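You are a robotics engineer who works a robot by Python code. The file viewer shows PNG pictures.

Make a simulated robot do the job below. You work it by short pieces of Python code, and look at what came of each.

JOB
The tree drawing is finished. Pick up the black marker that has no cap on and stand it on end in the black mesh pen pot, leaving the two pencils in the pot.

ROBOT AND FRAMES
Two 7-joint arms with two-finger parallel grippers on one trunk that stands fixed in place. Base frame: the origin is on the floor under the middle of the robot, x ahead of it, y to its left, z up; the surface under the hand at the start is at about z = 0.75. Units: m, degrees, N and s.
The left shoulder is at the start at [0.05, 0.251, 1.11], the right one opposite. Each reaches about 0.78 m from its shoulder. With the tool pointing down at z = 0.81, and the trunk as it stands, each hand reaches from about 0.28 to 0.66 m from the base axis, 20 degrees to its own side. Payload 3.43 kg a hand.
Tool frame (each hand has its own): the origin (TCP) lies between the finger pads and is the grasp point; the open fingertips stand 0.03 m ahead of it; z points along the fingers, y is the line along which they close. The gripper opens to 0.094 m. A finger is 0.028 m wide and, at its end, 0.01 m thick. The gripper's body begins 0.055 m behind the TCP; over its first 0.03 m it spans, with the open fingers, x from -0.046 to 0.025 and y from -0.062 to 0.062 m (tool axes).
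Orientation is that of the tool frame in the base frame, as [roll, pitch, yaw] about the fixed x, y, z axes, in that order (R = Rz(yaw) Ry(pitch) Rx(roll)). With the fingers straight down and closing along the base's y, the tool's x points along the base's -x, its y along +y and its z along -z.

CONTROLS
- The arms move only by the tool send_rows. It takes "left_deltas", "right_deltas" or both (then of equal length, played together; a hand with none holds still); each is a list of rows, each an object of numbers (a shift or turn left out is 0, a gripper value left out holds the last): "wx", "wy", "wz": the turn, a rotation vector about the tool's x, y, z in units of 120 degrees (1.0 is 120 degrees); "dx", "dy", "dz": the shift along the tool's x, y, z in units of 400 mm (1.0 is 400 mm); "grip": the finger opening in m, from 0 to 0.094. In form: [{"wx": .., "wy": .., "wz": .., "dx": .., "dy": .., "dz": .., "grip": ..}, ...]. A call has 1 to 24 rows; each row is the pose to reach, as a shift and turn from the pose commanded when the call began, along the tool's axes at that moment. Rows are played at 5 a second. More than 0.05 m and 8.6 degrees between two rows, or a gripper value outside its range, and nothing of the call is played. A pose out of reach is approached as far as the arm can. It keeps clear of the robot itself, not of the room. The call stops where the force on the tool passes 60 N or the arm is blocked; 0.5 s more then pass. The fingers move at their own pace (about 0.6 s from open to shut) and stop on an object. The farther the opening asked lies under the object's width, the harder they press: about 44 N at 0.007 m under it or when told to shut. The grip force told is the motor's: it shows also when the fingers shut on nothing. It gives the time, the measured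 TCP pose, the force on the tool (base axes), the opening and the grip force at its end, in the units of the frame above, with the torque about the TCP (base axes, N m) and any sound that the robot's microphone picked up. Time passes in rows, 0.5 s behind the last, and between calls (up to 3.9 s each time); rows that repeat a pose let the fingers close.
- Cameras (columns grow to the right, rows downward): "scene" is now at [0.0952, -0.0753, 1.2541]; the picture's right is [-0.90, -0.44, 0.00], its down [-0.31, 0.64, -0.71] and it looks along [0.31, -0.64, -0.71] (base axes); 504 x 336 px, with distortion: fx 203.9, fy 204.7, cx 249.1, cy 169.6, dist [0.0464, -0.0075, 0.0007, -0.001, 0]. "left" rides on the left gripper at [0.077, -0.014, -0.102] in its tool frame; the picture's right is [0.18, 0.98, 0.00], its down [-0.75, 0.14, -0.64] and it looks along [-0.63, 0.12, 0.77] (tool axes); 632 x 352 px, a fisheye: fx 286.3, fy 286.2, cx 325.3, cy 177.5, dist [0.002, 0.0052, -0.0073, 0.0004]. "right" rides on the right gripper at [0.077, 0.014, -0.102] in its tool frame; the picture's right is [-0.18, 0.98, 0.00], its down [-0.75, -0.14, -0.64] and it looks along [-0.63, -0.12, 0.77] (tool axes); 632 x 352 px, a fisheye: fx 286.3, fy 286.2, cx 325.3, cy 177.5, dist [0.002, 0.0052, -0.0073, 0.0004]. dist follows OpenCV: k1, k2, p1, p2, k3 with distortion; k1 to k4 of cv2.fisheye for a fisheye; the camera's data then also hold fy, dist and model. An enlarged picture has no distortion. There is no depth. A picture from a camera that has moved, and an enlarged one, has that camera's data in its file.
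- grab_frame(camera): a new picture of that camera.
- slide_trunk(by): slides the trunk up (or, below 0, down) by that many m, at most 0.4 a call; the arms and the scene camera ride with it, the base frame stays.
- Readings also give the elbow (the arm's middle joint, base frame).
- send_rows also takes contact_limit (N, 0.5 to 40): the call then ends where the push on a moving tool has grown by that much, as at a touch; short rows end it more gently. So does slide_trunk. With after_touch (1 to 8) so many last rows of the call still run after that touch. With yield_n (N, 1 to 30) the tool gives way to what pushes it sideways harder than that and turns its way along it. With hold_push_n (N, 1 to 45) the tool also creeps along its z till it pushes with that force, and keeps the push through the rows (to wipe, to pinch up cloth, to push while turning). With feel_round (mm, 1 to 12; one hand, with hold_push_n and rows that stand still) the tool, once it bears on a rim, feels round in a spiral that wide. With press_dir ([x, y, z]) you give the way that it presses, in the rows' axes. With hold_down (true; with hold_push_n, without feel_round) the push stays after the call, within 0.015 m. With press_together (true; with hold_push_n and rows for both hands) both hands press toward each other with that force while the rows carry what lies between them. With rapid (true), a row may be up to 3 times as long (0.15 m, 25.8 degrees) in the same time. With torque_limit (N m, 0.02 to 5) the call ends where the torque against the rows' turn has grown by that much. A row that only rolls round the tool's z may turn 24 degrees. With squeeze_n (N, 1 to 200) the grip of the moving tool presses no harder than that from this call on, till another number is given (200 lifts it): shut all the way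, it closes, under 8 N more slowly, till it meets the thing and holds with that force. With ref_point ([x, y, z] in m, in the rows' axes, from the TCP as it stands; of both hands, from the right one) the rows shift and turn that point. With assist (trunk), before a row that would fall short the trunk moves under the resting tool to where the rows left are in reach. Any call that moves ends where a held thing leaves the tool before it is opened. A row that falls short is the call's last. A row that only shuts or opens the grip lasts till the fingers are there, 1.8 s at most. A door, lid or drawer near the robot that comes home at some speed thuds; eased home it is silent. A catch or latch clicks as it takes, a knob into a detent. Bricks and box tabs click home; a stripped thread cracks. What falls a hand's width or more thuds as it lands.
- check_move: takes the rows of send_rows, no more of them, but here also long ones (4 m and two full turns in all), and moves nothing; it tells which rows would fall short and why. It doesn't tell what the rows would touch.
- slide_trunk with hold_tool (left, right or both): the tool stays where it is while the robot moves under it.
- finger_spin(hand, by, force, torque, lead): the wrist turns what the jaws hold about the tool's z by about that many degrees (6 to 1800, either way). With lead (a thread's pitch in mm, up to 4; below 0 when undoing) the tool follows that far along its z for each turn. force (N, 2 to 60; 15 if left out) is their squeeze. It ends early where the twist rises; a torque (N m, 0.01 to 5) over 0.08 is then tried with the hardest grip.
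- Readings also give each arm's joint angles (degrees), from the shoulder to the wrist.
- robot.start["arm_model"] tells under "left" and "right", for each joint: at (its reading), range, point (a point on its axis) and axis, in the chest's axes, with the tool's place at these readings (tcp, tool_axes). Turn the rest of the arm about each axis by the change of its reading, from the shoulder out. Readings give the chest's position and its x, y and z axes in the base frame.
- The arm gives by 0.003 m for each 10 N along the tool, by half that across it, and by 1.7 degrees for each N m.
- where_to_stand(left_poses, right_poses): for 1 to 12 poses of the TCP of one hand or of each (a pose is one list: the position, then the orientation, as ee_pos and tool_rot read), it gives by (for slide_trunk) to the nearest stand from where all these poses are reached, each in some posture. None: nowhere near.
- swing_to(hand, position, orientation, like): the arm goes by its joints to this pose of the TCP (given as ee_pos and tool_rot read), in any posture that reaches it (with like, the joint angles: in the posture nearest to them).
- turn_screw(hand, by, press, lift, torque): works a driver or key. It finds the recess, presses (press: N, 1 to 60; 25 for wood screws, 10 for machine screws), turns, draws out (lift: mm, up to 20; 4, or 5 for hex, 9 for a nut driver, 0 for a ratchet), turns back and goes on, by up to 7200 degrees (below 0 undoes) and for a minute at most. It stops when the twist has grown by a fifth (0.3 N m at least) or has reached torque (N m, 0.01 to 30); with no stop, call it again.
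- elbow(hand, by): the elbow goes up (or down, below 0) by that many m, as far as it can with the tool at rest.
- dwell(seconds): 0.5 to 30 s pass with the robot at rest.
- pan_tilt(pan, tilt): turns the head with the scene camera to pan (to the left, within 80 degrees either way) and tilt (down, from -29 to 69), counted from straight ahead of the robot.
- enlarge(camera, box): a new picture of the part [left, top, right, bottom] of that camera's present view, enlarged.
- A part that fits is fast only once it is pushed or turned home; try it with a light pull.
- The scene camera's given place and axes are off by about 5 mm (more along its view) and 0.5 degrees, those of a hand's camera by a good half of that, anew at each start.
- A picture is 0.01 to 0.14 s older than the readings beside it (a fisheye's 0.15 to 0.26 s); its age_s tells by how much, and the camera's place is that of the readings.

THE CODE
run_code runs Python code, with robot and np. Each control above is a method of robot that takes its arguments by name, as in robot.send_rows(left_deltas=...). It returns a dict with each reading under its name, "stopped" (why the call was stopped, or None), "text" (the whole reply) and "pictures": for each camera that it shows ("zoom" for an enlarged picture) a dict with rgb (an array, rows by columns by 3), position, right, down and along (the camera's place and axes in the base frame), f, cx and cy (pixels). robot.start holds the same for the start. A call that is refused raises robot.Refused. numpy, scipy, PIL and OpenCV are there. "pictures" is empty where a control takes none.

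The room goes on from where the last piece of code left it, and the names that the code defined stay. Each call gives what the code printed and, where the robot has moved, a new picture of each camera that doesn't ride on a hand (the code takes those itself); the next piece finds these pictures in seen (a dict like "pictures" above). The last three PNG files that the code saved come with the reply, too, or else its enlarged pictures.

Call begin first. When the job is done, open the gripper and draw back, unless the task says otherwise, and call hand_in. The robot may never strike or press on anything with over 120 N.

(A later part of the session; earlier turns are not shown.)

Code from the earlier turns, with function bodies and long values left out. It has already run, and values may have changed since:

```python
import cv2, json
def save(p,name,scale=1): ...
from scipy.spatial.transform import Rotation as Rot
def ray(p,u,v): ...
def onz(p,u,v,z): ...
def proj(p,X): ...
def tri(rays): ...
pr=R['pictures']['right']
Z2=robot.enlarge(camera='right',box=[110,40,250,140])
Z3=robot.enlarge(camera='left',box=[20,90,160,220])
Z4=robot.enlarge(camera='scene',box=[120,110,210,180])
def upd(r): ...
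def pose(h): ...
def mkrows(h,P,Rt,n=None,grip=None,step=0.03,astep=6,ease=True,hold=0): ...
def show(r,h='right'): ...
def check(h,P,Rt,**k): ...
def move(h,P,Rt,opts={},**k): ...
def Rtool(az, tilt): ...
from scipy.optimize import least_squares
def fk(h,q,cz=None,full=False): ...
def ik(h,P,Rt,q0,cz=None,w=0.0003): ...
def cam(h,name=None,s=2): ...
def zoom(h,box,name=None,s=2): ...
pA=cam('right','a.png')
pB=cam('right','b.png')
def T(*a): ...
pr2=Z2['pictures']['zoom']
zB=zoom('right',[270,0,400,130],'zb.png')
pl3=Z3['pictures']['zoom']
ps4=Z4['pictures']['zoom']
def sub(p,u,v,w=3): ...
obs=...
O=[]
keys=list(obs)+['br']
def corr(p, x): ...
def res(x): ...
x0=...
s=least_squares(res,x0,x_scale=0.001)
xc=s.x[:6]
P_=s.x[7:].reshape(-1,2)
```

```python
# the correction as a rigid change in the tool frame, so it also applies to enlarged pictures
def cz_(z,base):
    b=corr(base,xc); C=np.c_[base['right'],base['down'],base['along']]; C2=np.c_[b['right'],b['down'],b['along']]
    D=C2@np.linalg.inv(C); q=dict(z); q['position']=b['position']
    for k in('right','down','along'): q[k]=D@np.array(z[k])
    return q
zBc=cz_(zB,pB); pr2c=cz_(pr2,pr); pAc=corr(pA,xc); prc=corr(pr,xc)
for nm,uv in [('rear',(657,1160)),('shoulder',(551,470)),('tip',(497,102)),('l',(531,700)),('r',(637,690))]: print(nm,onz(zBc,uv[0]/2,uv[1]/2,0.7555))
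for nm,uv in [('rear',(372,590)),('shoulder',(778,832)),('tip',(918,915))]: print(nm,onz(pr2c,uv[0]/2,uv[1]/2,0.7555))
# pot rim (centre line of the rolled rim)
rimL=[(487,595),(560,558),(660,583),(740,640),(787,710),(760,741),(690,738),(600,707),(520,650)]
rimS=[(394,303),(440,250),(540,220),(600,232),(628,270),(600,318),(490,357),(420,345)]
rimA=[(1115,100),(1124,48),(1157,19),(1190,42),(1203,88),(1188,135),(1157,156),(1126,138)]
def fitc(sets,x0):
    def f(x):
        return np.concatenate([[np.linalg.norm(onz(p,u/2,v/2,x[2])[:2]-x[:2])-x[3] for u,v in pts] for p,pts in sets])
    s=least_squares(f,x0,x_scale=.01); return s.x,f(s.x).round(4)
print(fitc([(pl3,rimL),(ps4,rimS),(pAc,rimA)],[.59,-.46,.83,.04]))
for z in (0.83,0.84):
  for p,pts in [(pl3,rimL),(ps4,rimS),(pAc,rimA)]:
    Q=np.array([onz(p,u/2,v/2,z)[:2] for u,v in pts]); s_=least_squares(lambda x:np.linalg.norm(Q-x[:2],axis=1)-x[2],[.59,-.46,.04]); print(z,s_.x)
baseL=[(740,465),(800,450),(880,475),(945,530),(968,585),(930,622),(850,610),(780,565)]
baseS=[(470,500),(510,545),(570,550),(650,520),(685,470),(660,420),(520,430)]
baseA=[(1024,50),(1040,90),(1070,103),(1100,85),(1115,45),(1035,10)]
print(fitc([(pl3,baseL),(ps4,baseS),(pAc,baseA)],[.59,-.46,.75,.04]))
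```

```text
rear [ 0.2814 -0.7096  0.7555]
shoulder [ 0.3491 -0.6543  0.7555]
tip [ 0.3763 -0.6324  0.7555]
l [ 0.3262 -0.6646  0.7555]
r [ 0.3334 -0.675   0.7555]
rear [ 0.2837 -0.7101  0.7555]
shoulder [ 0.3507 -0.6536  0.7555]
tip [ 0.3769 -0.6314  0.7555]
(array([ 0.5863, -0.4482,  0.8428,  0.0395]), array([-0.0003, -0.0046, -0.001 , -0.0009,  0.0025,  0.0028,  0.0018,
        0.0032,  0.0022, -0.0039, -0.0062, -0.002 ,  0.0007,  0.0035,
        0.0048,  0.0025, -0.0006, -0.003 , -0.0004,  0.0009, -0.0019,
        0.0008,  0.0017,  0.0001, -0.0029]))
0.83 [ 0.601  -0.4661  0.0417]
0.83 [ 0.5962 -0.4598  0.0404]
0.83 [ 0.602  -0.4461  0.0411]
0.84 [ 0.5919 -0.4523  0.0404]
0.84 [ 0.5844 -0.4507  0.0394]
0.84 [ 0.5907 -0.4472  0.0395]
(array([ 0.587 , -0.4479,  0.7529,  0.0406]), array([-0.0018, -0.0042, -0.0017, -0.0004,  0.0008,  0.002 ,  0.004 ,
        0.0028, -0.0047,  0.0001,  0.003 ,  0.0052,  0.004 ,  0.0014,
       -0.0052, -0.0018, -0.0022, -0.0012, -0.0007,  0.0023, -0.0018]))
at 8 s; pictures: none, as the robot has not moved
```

```python
zf=zoom('right',[390,70,510,200],'zf.png')
zg=zoom('right',[160,105,280,235],'zg.png')
print('erasers',T((pl3,770,470,2),(ps4,662,470,2),(pAc,1036,50,2)))
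print('pencil at rim',T((pl3,728,745,2),(ps4,412,280,2)))
```

```text
erasers (array([ 0.5567, -0.4619,  0.7567]), array([0.0025, 0.0039, 0.0016]))
pencil at rim (array([ 0.6293, -0.4447,  0.8366]), array([0.004, 0.004]))
at 8 s; pictures: zf.png, zg.png
```

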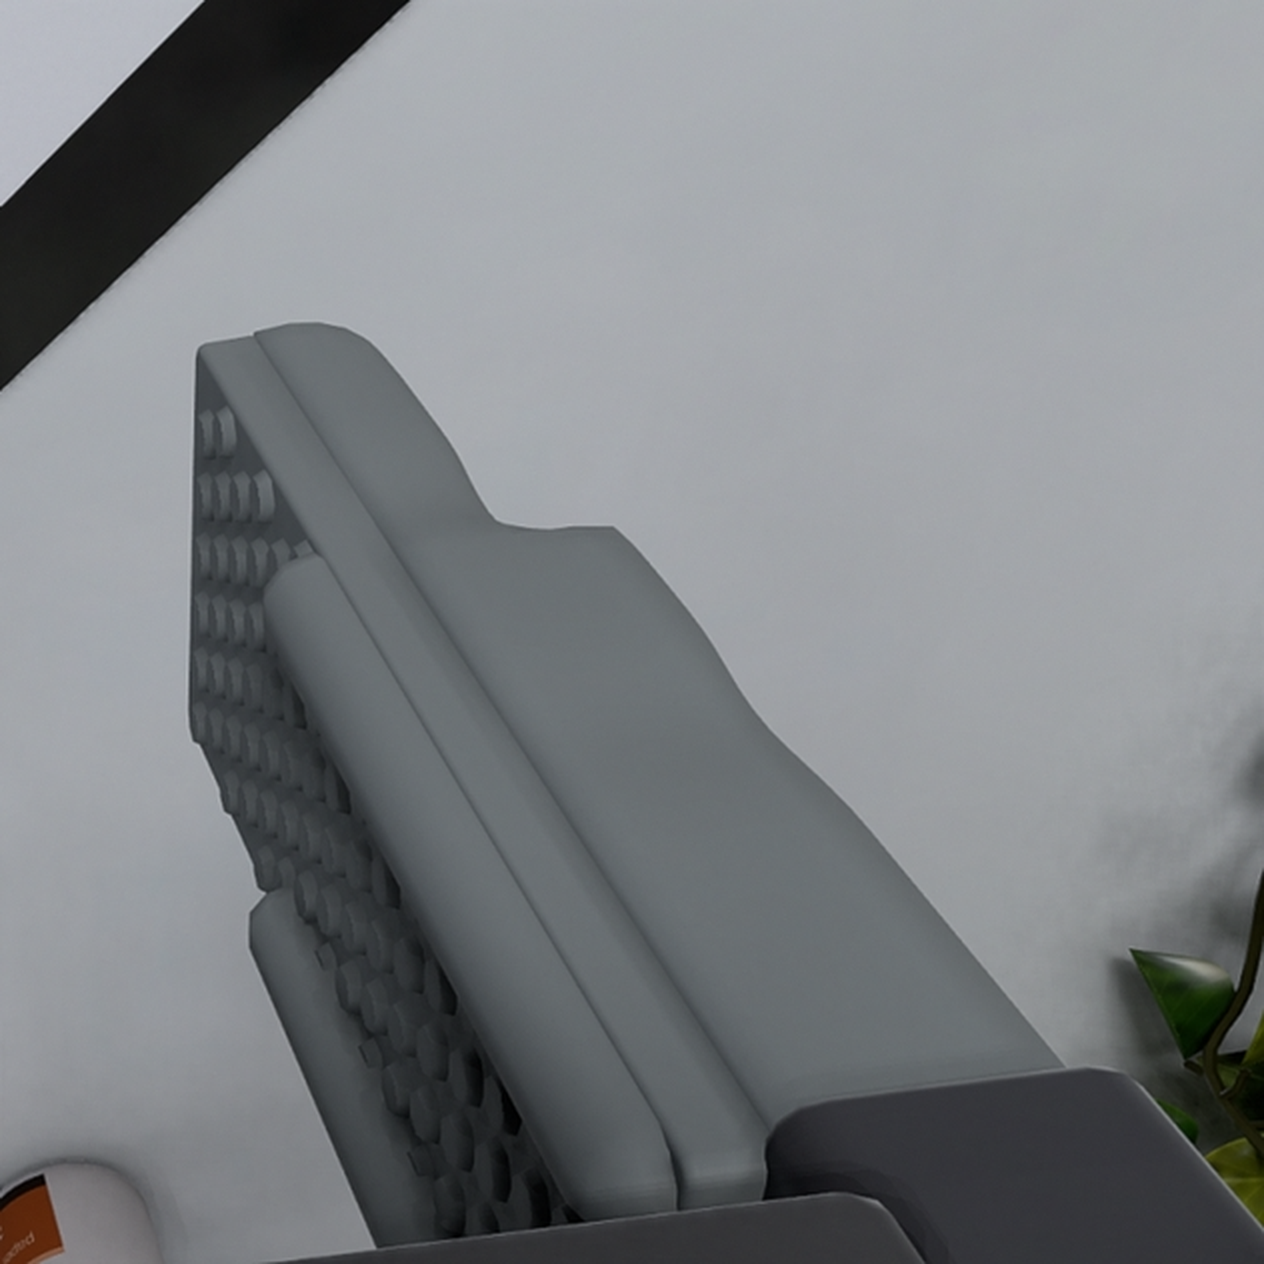

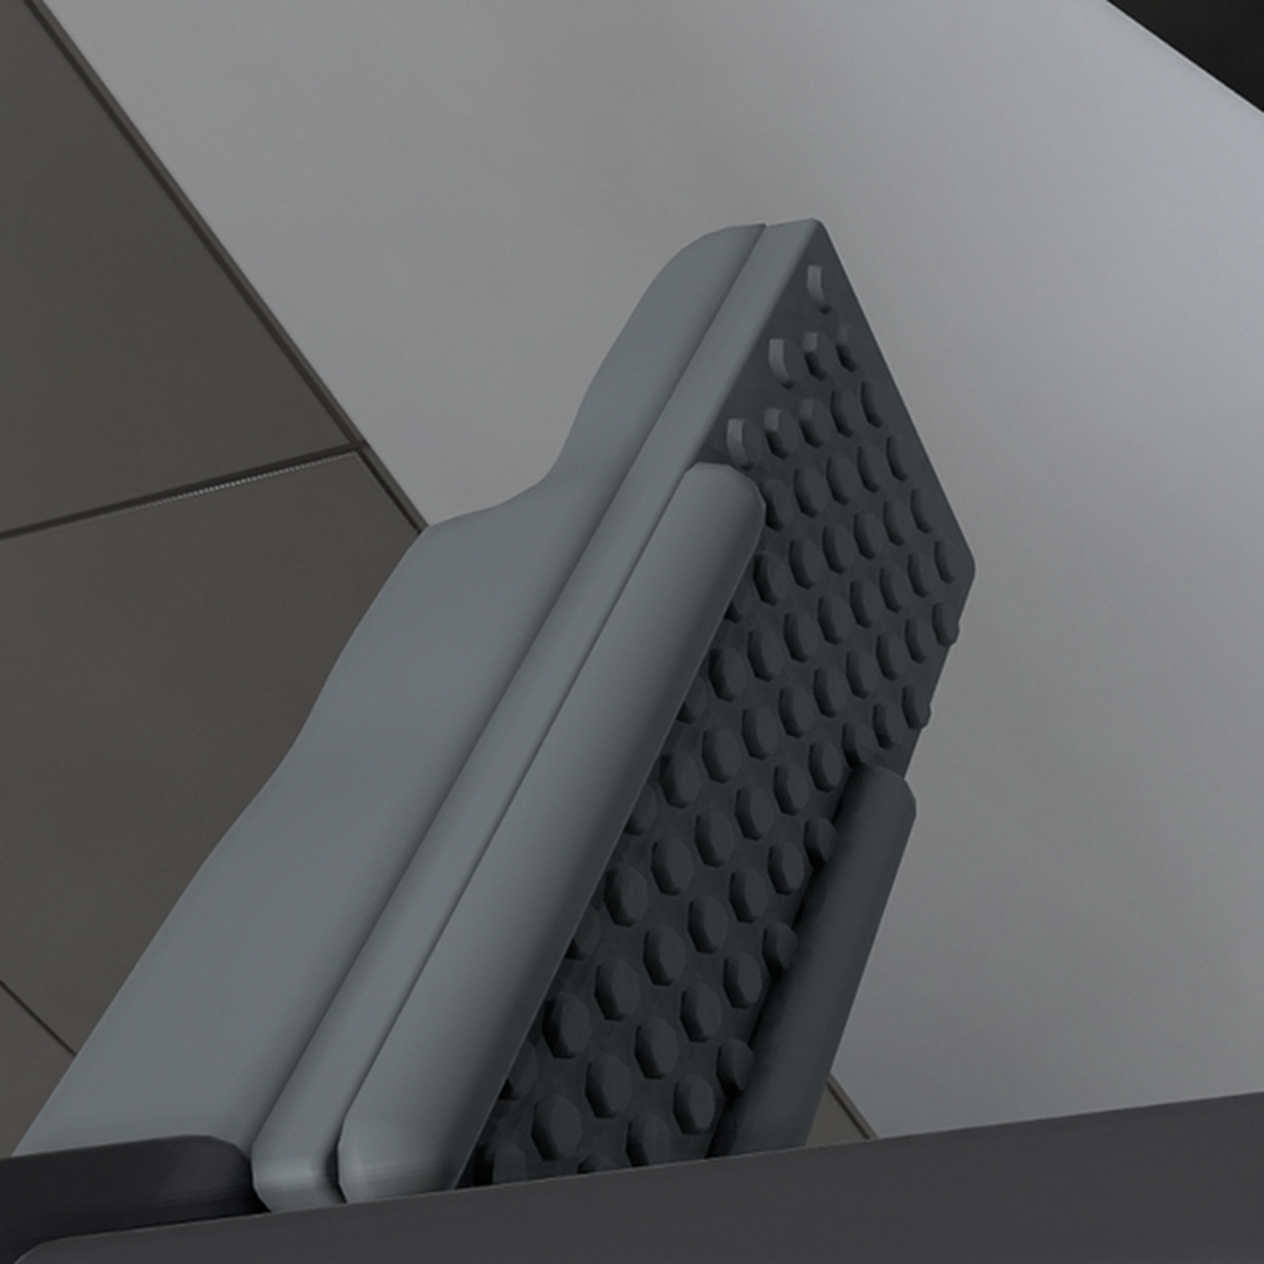

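```python
azm=39.2; u=np.array([np.cos(np.radians(azm)),np.sin(np.radians(azm)),0])
G=np.array([0.3495,-0.654,0])+0.017*u
Rg=Rtool(azm-180,0)
move('right',[G[0],G[1],0.815],Rg,grip=0.036,step=0.015,hold=2)
pC=cam('right','c.png')
zC=zoom('right',[240,60,420,240],'zc.png')
pl2=cam('left'); print(proj(pl2,[G[0],G[1],0.77]))
```

```text
stopped: None | t 10.3
  ee_pos [0.3626, -0.643, 0.8133]
  tool_rot [179.7, 0.0, 39.2]
  wrist_force [0.1, -0.2, -0.3]
  moment [-0.02, 0.0, -0.04]
  gripper_width 0.0362
  grip_force 0.1
  joint angles [19.7, 74.9, -20.2, 66.3, -103.3, 84.3, -57.0]
  elbow [0.0959, -0.5366, 1.037]
  ["right joints allow a turn about the tool's z of: [230.0, -110.0]"]
[11.3094 24.2148]
at 10 s; pictures: scene, c.png, zc.png
```

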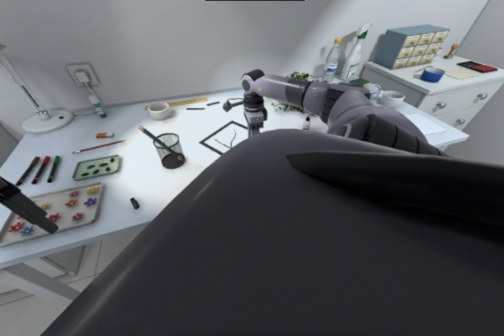

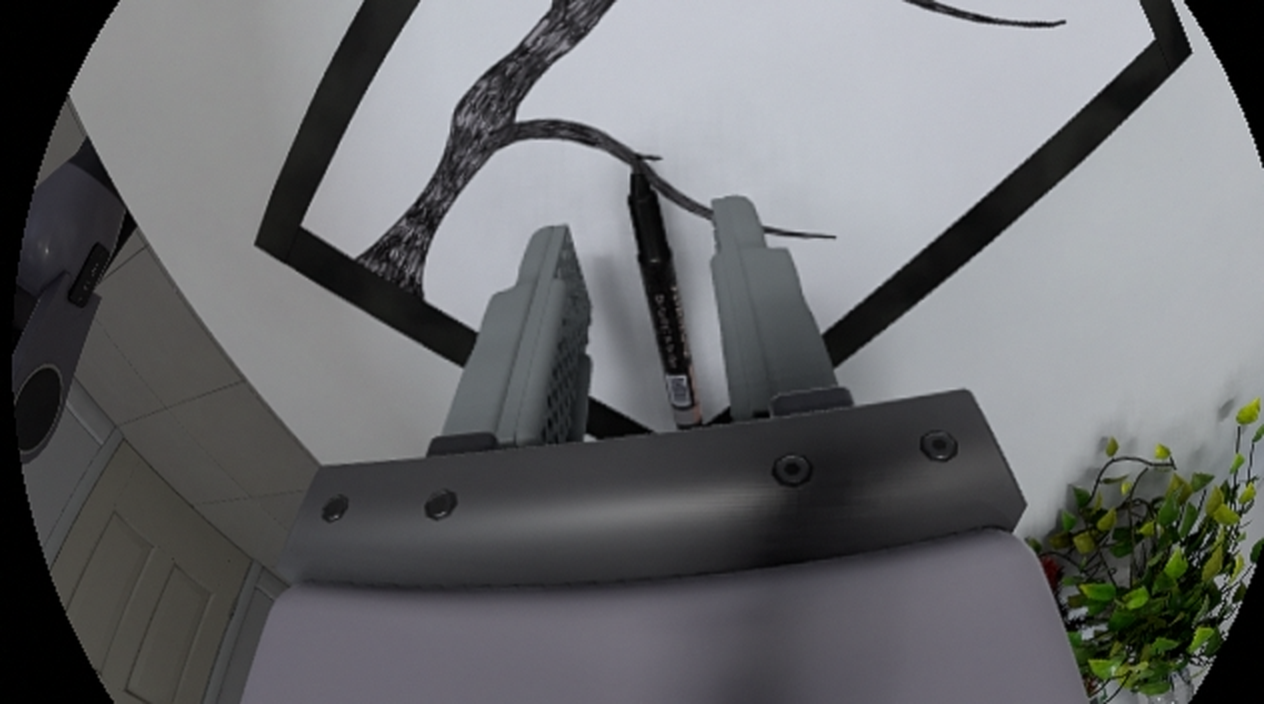

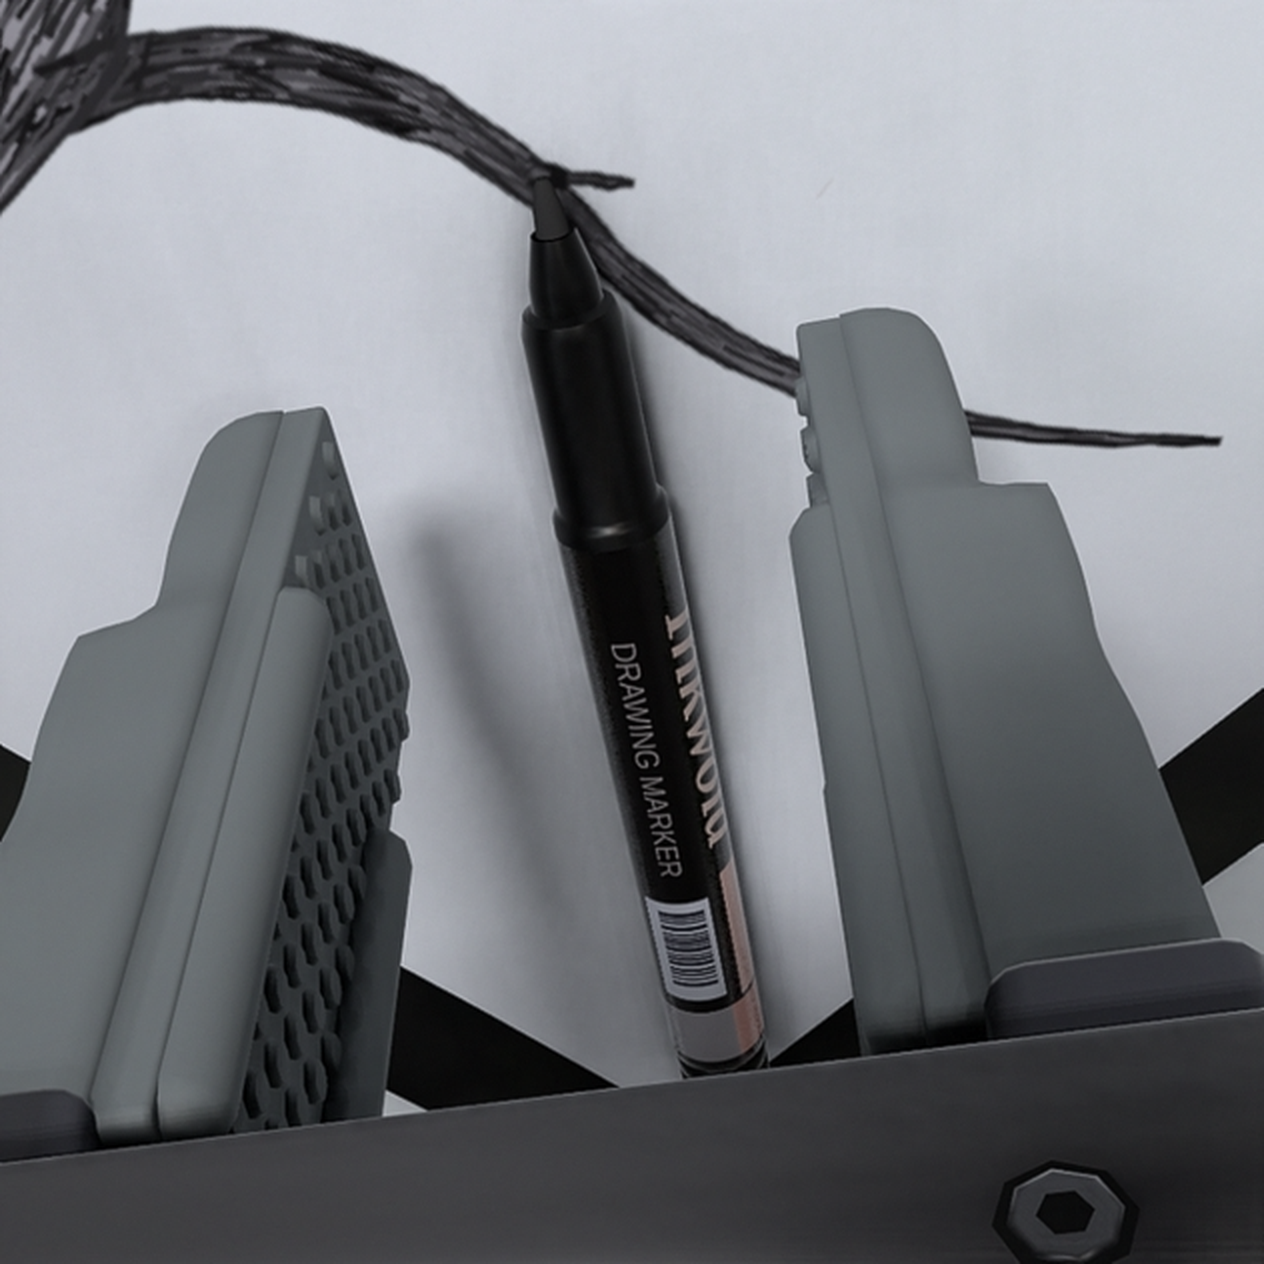

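```python
zCc=cz_(zC,pC); p0,R0=pose('right')
def tl(X): return R0.inv().apply(X-p0)
for nm,uv in [('tip',(541,177)),('neck top',(570,312)),('shoulder',(611,512)),('rear-ish',(720,1030)),('l',(591,700)),('r',(701,680))]:
    X=onz(zCc,uv[0]/2,uv[1]/2,0.756); print(nm,X,tl(X))
for nm,uv,y in [('Lfront',(324,408),-.018),('Lback',(410,690),-.018),('Rfront',(798,325),.018)]:
    o,w=ray(zCc,uv[0]/2,uv[1]/2); o=tl(o); w=R0.inv().apply(w); print(nm,o+w*(0.03-o[2])/w[2])
print(T((zCc,635,182,2),(zBc,576,127,2)),T((zCc,1222,440,2),(zBc,1100,416,2),(pr2c,677,977,2)))
```

```text
tip [ 0.3764 -0.6316  0.756 ] [ 0.0179 -0.0004  0.0573]
neck top [ 0.3666 -0.6397  0.756 ] [ 0.0052 -0.0003  0.0573]
shoulder [ 0.35   -0.6533  0.756 ] [-0.0163 -0.0003  0.0573]
rear-ish [ 0.2912 -0.7015  0.756 ] [-0.0923 -0.0001  0.0573]
l [ 0.3286 -0.6626  0.756 ] [-0.0387 -0.0066  0.0573]
r [ 0.3366 -0.6717  0.756 ] [-0.0383  0.0055  0.0573]
Lfront [ 0.0129 -0.0183  0.03  ]
Lback [-0.0151 -0.0184  0.03  ]
Rfront [0.013  0.0195 0.03  ]
(array([ 0.3776, -0.6408,  0.7482]), array([0.0002, 0.0002])) (array([ 0.3838, -0.7054,  0.7499]), array([0.0004, 0.0009, 0.0008]))
at 10 s; pictures: none, as the robot has not moved
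```

```python
G2=G+0.0008*u
move('right',[G2[0],G2[1],0.790],Rg,grip=0.03,n=5,hold=1)
r=move('right',[G2[0],G2[1],0.777],Rg,n=12,ease=False,opts=dict(contact_limit=2.5))
```

```text
stopped: None | t 11.6
  ee_pos [0.3625, -0.6422, 0.7904]
  tool_rot [179.8, 0.0, 39.2]
  wrist_force [0.1, -0.3, 0.3]
  moment [0.02, 0.0, 0.0]
  gripper_width 0.0301
  grip_force 0.0
  joint angles [19.2, 72.8, -21.3, 64.5, -104.4, 82.0, -57.8]
  elbow [0.1013, -0.5312, 1.0252]
  ["right joints allow a turn about the tool's z of: [250.0, -110.0]"]
stopped: stopped in row 12 (right hand): the force on the tool changed by as much as was asked; the commanded pose now lies on the row's line, as far along as the tool got | t 14.5
  ee_pos [0.3644, -0.6426, 0.783]
  tool_rot [-179.8, -0.1, 39.2]
  wrist_force [-0.9, 0.1, 0.6]
  moment [0.04, -0.01, 0.06]
  gripper_width 0.0301
  grip_force 0.1
  joint angles [20.4, 71.2, -22.1, 62.4, -105.2, 81.7, -58.8]
  elbow [0.1029, -0.5292, 1.0187]
  ["right joints allow a turn about the tool's z of: [250.0, -110.0]", "stopped in row 12 (right hand): the force on the tool changed by as much as was asked; the commanded pose now lies on the row's line, as far along as the tool got"]
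at 15 s; pictures: scene
```

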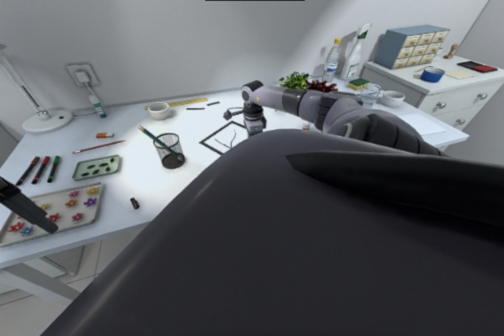

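```python
r=upd(robot.dwell(seconds=0.5)); show(r)
pD=cam('right')
zD=zoom('right',[240,60,420,240],'zd.png')
zDc=cz_(zD,pD)
```

```text
stopped: None | t 15.1
  ee_pos [0.3644, -0.6426, 0.783]
  tool_rot [-179.5, 0.0, 39.2]
  wrist_force [-0.2, -0.1, 0.9]
  moment [0.01, 0.0, -0.01]
  gripper_width 0.0301
  grip_force 0.0
  joint angles [20.4, 71.2, -22.1, 62.4, -105.2, 81.7, -58.8]
  elbow [0.1029, -0.5292, 1.0187]
at 15 s; pictures: scene, zd.png
```

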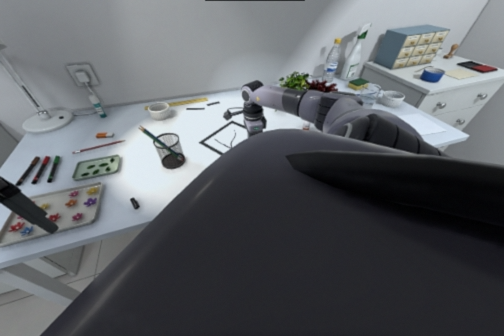

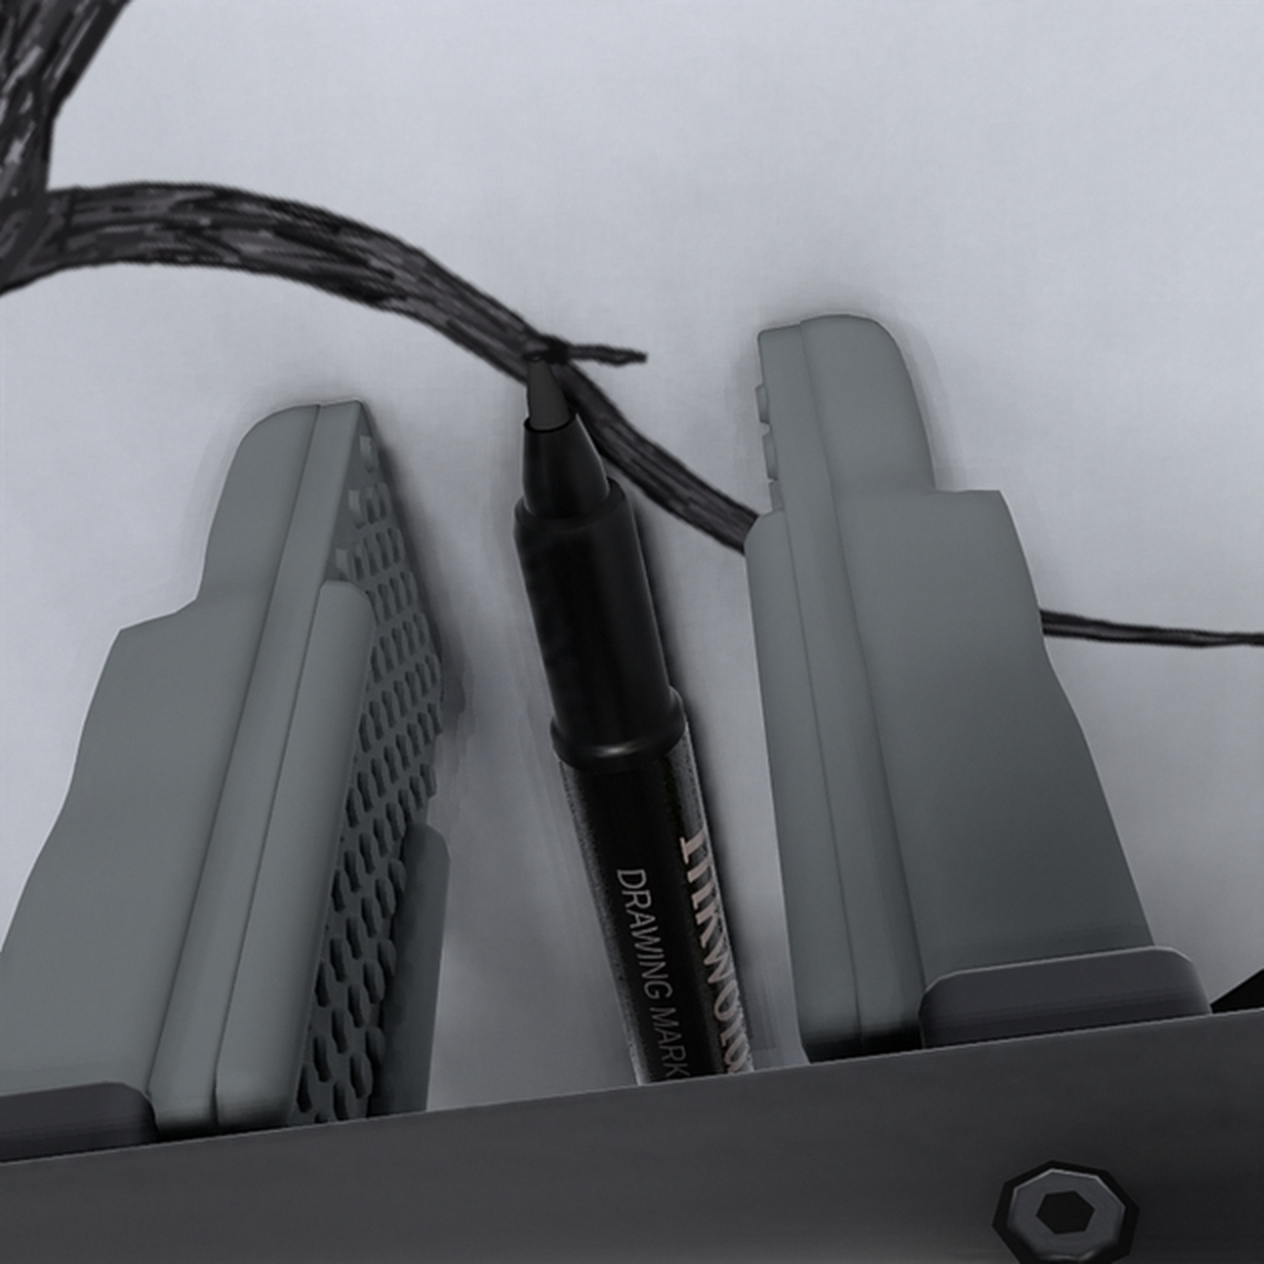

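```python
p0,R0=pose('right')
print(T((zCc,635,182,2),(zBc,576,127,2),(zDc,647,357,2)))
for nm,uv in [('tip',(540,355)),('neck top',(570,505)),('shoulder',(618,715))]:
    X=onz(zDc,uv[0]/2,uv[1]/2,0.7565); print(nm,X,tl(X))
rows=[{'dz':-0.0006/0.4}]*2+[{'dz':-0.0006/0.4,'grip':0.0}]*7
r=upd(robot.send_rows(right_deltas=rows,squeeze_n=20)); show(r)
zE=zoom('right',[240,60,420,240],'ze.png')
```

```text
(array([ 0.3778, -0.6408,  0.7496]), array([0.0004, 0.0002, 0.0002]))
tip [ 0.3768 -0.6322  0.7565] [0.0162 0.     0.0265]
neck top [ 0.3666 -0.6402  0.7565] [ 0.0033 -0.0002  0.0265]
shoulder [ 0.3504 -0.6536  0.7565] [-0.0178 -0.0001  0.0265]
stopped: None | t 18.1
  ee_pos [0.3634, -0.6433, 0.7815]
  tool_rot [-179.6, 0.0, 39.3]
  wrist_force [0.8, 0.0, 0.7]
  moment [0.01, -0.01, 0.0]
  gripper_width 0.0082
  grip_force 18.9
  joint angles [20.1, 71.4, -22.0, 62.5, -105.0, 81.6, -58.8]
  elbow [0.1052, -0.5302, 1.0219]
  ["right joints allow a turn about the tool's z of: [250.0, -110.0]"]
at 18 s; pictures: scene, ze.png
```

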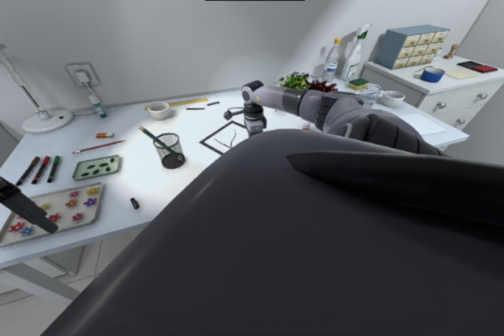

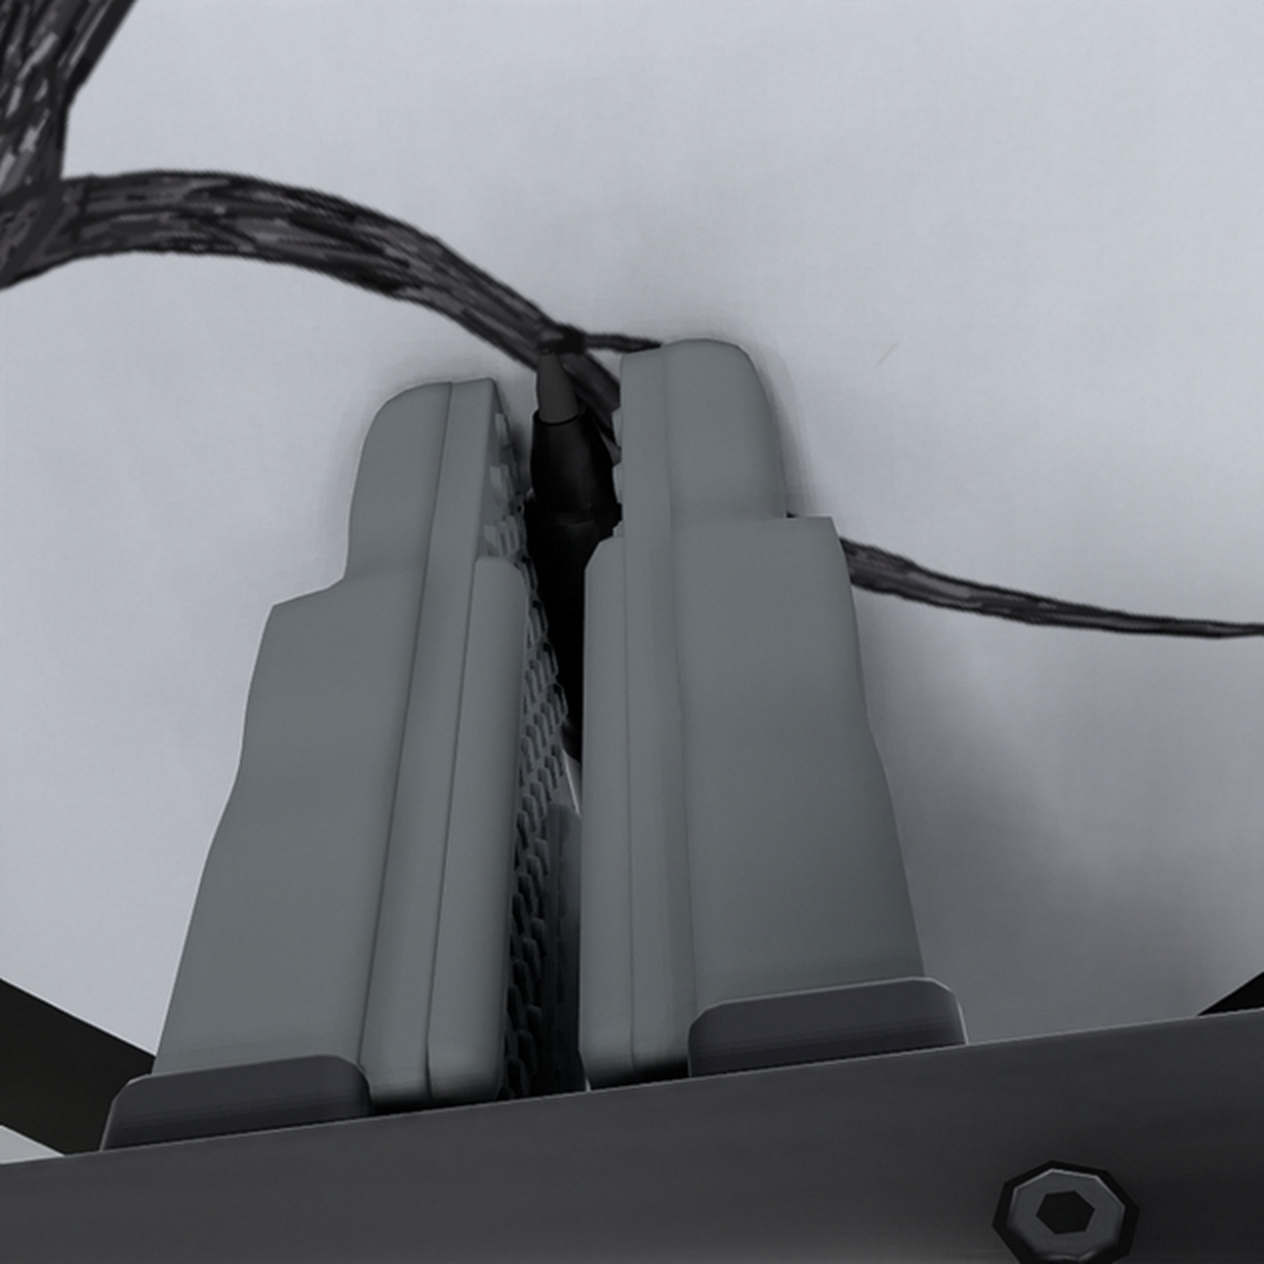

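```python
p0,R0=pose('right')
move('right',p0+[0,0,0.02],R0,n=6,hold=1)
zF=zoom('right',[240,60,420,240],'zf.png')
zS=zoom('scene',[215,95,305,155],'zs.png')
```

```text
stopped: None | t 19.6
  ee_pos [0.3636, -0.6428, 0.8004]
  tool_rot [-179.5, -0.2, 39.1]
  wrist_force [0.3, 0.2, -0.9]
  moment [0.01, -0.02, 0.01]
  gripper_width 0.0081
  grip_force 20.0
  joint angles [20.6, 73.2, -21.5, 64.5, -104.0, 83.6, -57.9]
  elbow [0.1004, -0.5327, 1.0267]
  ["right joints allow a turn about the tool's z of: [230.0, -110.0]"]
at 20 s; pictures: scene, zf.png, zs.png
```

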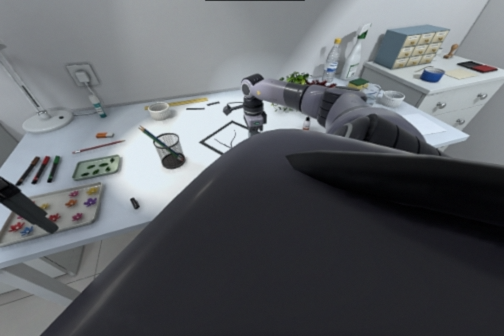

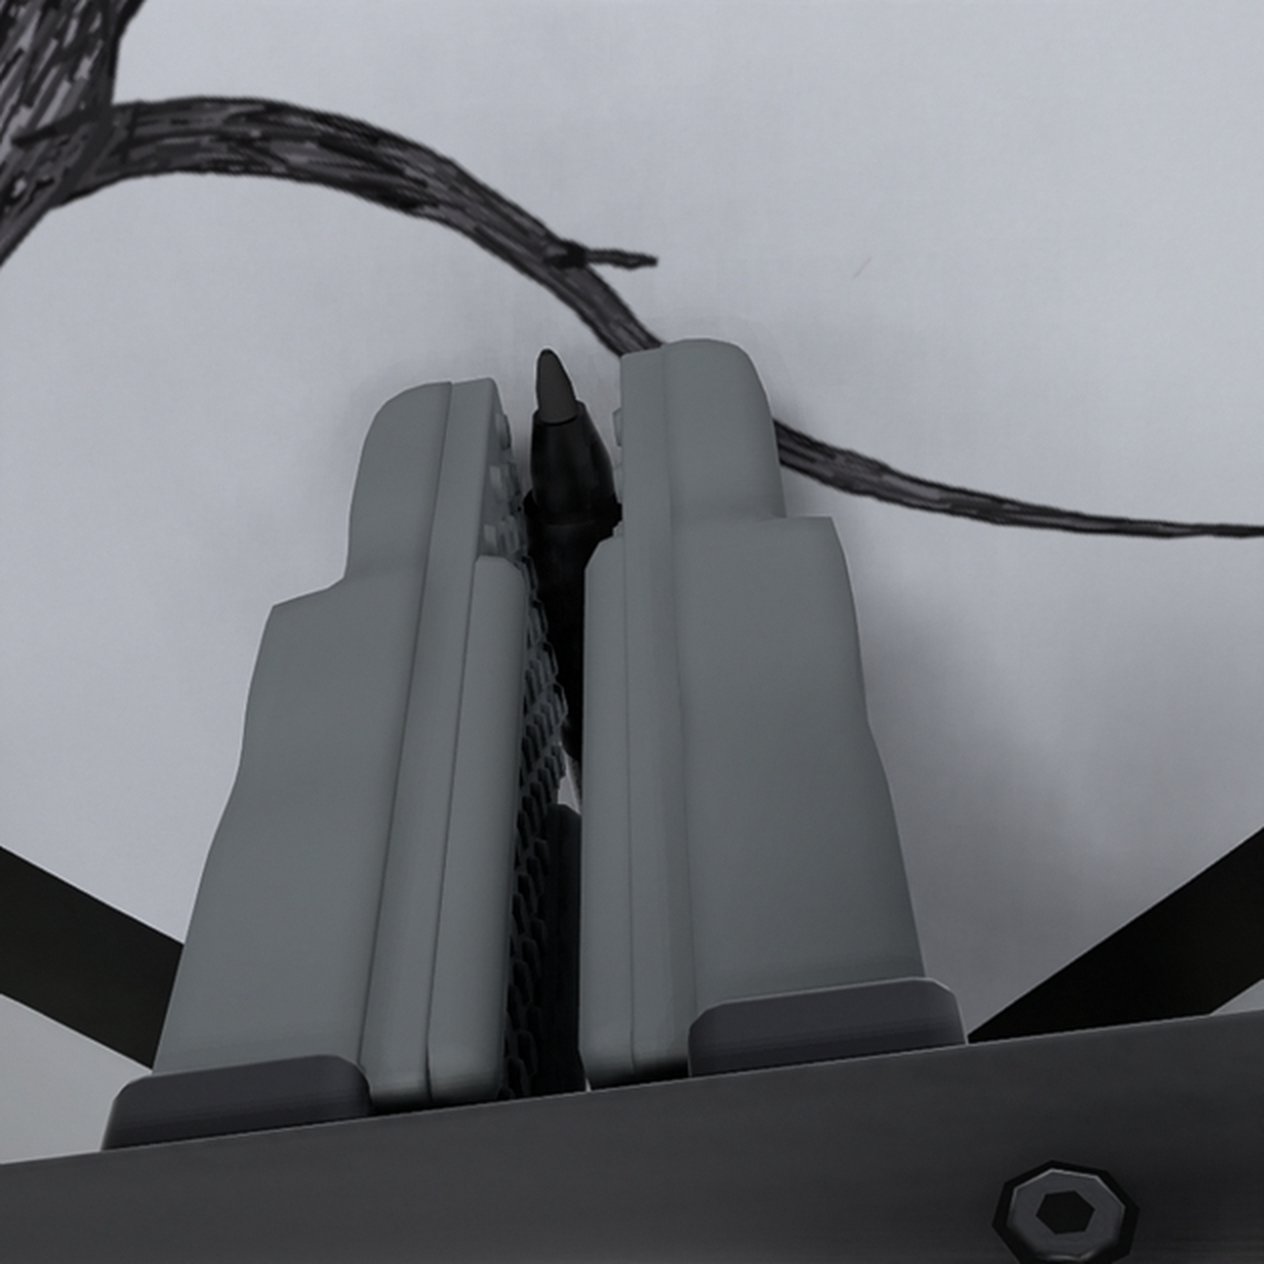

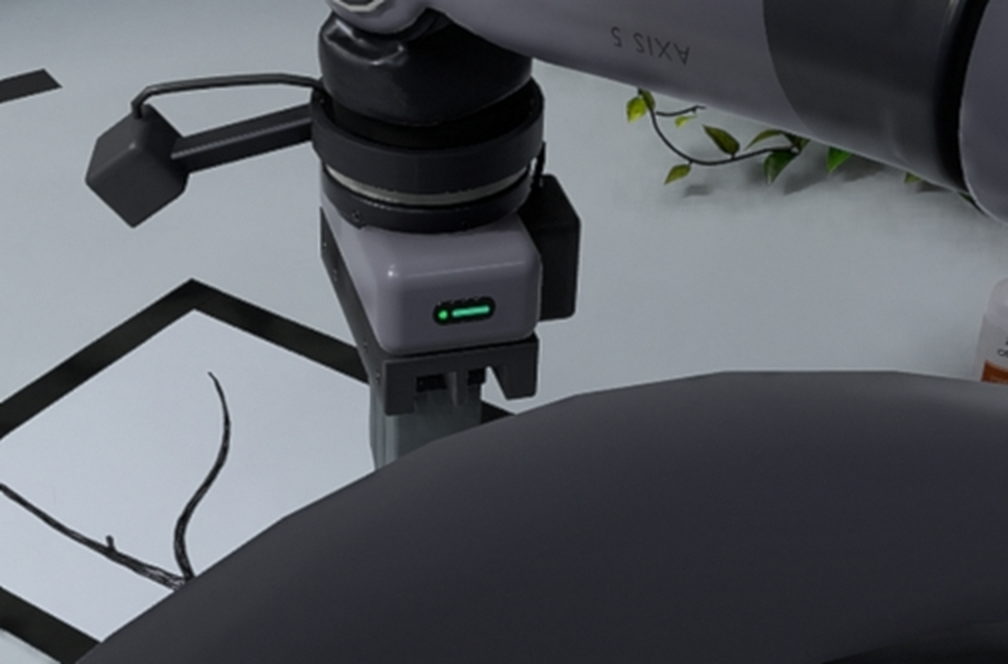

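```python
p0,R0=pose('right')
move('right',[0.38,-0.62,0.93],R0,step=0.02,hold=1)
def Rplace(az,el): return Rtool(az,90-el)*Rot.from_euler('z',180,degrees=True)
print(Rplace(20,0).as_matrix())
check('right',[0.49,-0.52,0.99],Rplace(22,10),n=22)
```

```text
stopped: stopped in row 10 (right hand): the held thing left the tool; the commanded pose is now the measured one | t 21.9
  ee_pos [0.3796, -0.6215, 0.9206]
  tool_rot [-179.8, -0.2, 39.2]
  wrist_force [0.3, 0.0, 0.0]
  moment [0.02, -0.01, 0.01]
  gripper_width 0.0
  grip_force 33.7
  joint angles [34.7, 77.2, -20.3, 72.4, -104.6, 101.0, -52.2]
  elbow [0.105, -0.5389, 1.0597]
  ["right joints allow a turn about the tool's z of: [230.0, -120.0]", 'stopped in row 10 (right hand): the held thing left the tool; the commanded pose is now the measured one']
[[ 0.      0.342   0.9397]
 [ 0.     -0.9397  0.342 ]
 [ 1.      0.     -0.    ]]
every row is in reach
at 22 s; pictures: scene
```

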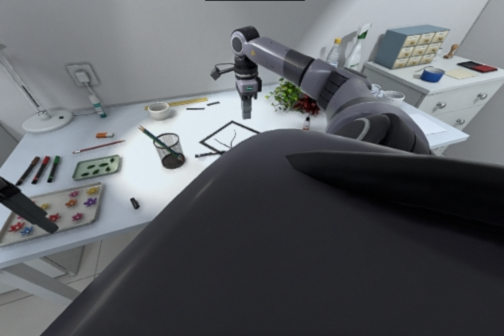

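```python
r=upd(robot.dwell(seconds=1.0)); print(r['text'])
zS=zoom('scene',[150,110,260,185],'zs.png')
pG=cam('right','g.png')
pL=cam('left','l.png')
```

```text
clock: 22.9
left_ee_pos: [0.4022, -0.033, 1.0303]
left_tool_rot: [179.9, 0.0, -179.9]
left_wrist_force: [-0.4, 0.6, -0.2]
left_mean force: [0.02, 0.15, -0.28]
left_moment: [0.01, 0.0, -0.01]
left_gripper_width: 0.0941
left_grip_force: 0.1
left_joint angles: [100.3, 2.4, -81.2, 82.6, 99.2, -100.3, 81.9]
left_elbow: [0.3409, 0.2447, 1.1648]
right_ee_pos: [0.3795, -0.6217, 0.9206]
right_tool_rot: [-179.8, -0.2, 39.2]
right_wrist_force: [-0.3, -0.6, 0.1]
right_mean force: [-0.04, 0.09, 0.09]
right_moment: [-0.01, 0.01, -0.03]
right_gripper_width: 0.0
right_grip_force: 34.1
right_joint angles: [34.7, 77.2, -20.3, 72.4, -104.6, 101.0, -52.2]
right_elbow: [0.105, -0.5389, 1.0597]
trunk travel left (down, up): [-0.325, 0.107]
chest position: [0.0003, 0.0003, 1.1086]
chest axes: [[1.0, 0.0, 0.0], [0.0, 1.0, 0.0], [0.0, 0.0, 1.0]]
head pan, tilt: [-63.9, 45.0]
at 23 s; pictures: scene, zs.png, g.png, l.png
```

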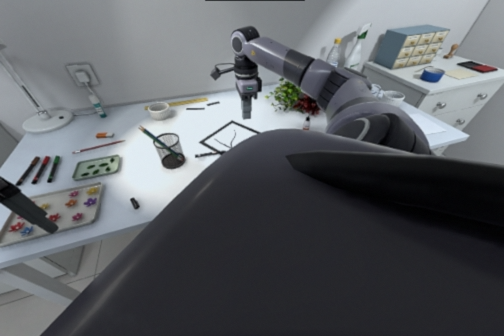

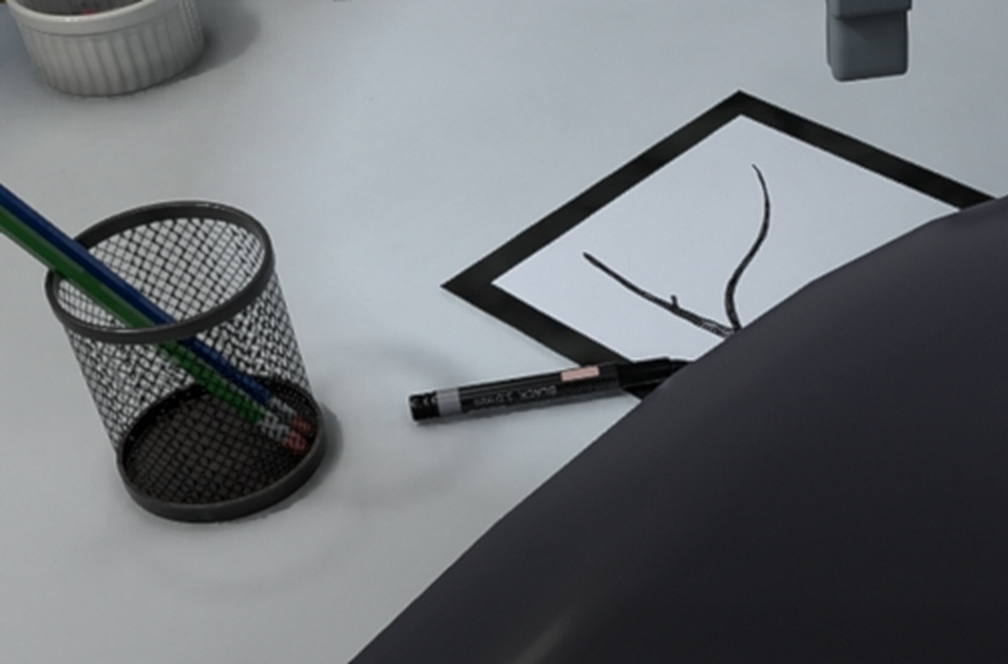

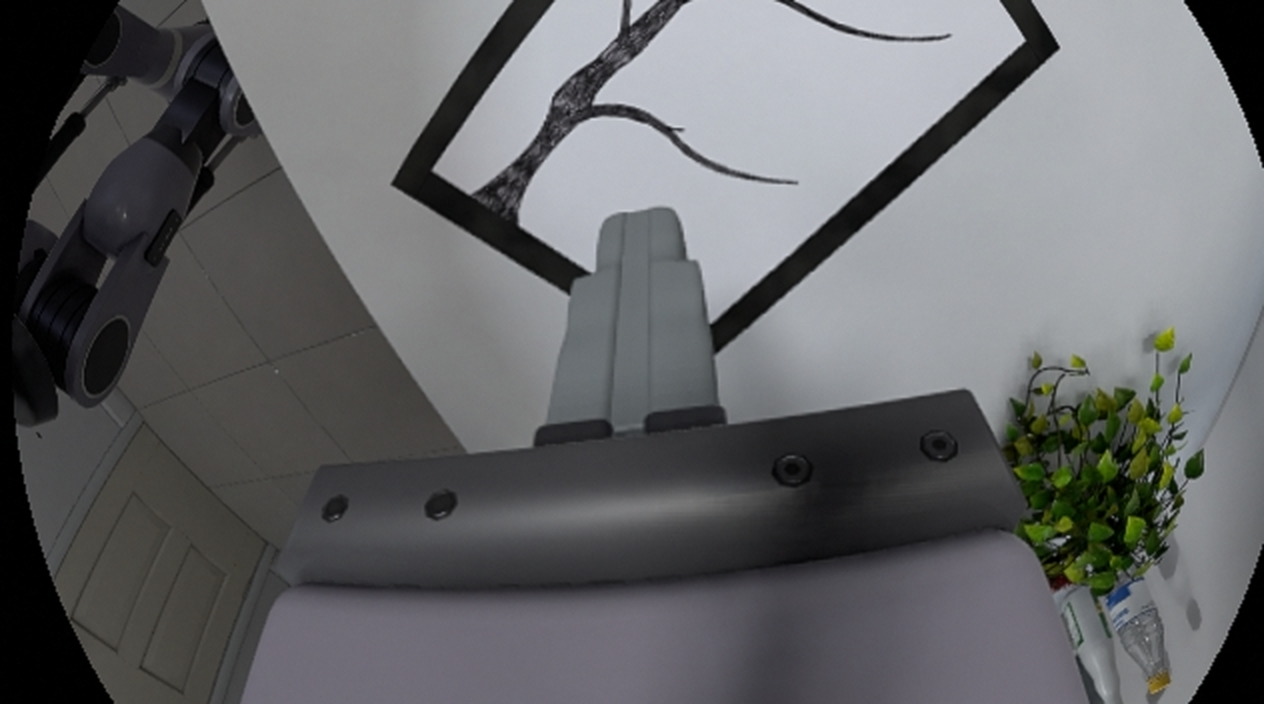

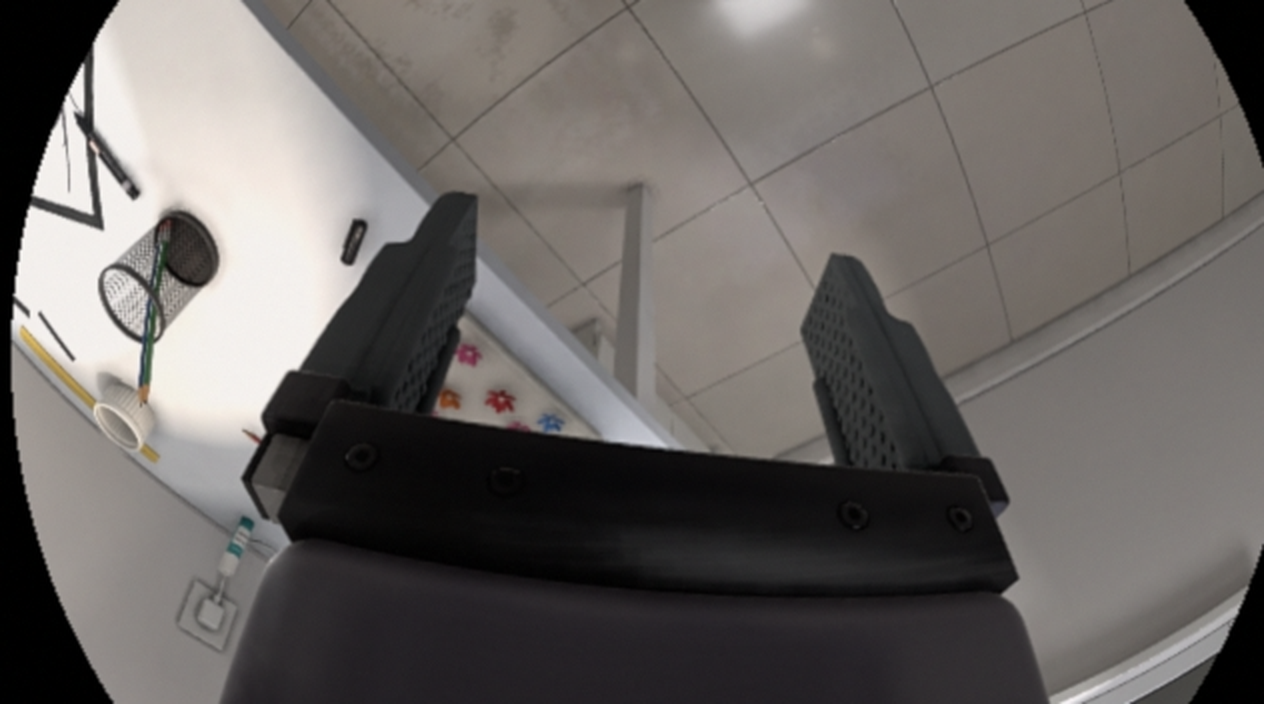

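```python
zs=zS
print('rear',onz(zs,412/2,408/2,.756),onz(pL,137/2,194/2,.756))
print('tip',onz(zs,690/2,363/2,.756),onz(pL,77/2,113/2,.756))
for cz in (1.1086,1.05):
    q,e,a=ik('right',np.array([0.47,-0.54,0.78]),Rtool(35,0),[30,77,-20,72,-104,100,128],cz); print(q.round(0),e,a)
check('right',[0.45,-0.55,0.92],Rtool(-140.8-90,0),n=14)
```

```text
rear [ 0.5235 -0.4982  0.756 ] [ 0.5308 -0.4969  0.756 ]
tip [ 0.4347 -0.574   0.756 ] [ 0.4444 -0.5708  0.756 ]
[  42.   53.  -31.   60. -121.   90.  137.] 1.370062462401498e-07 0.00012354685034921353
[  46.   56.  -30.   65. -120.   98.  139.] 1.1439232629256878e-07 0.00012976164884533195
every row is in reach
at 23 s; pictures: scene
```

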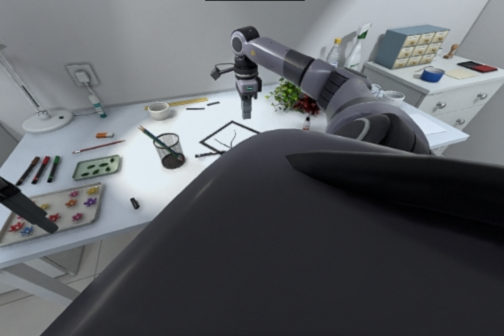

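```python
move('right',[0.44,-0.57,0.92],Rtool(-140.8-90,0),n=14,grip=0.04,hold=1)
pH=cam('right')
move('right',[0.46,-0.555,0.87],Rtool(40,0),n=14,hold=2)
pI=cam('right','i.png')
```

```text
stopped: None | t 26.3
  ee_pos [0.4404, -0.5694, 0.9192]
  tool_rot [-179.9, -0.1, -50.8]
  wrist_force [-0.2, 0.2, -0.7]
  moment [-0.01, -0.03, 0.01]
  gripper_width 0.0402
  grip_force 0.0
  joint angles [49.3, 63.9, -26.5, 69.7, -115.7, 107.0, 43.1]
  elbow [0.1653, -0.5165, 1.0315]
  ["right joints allow a turn about the tool's z of: [130.0, -210.0]"]
stopped: None | t 29.7
  ee_pos [0.4596, -0.5571, 0.8711]
  tool_rot [179.8, -0.2, -140.0]
  wrist_force [0.7, 0.3, -0.6]
  moment [0.04, 0.0, 0.02]
  gripper_width 0.0402
  grip_force 0.1
  joint angles [44.4, 55.8, -20.4, 65.9, -124.7, 104.5, 130.5]
  elbow [0.1824, -0.4942, 0.9991]
  ["right joints allow a turn about the tool's z of: [50.0, -300.0]"]
at 30 s; pictures: scene, i.png
```

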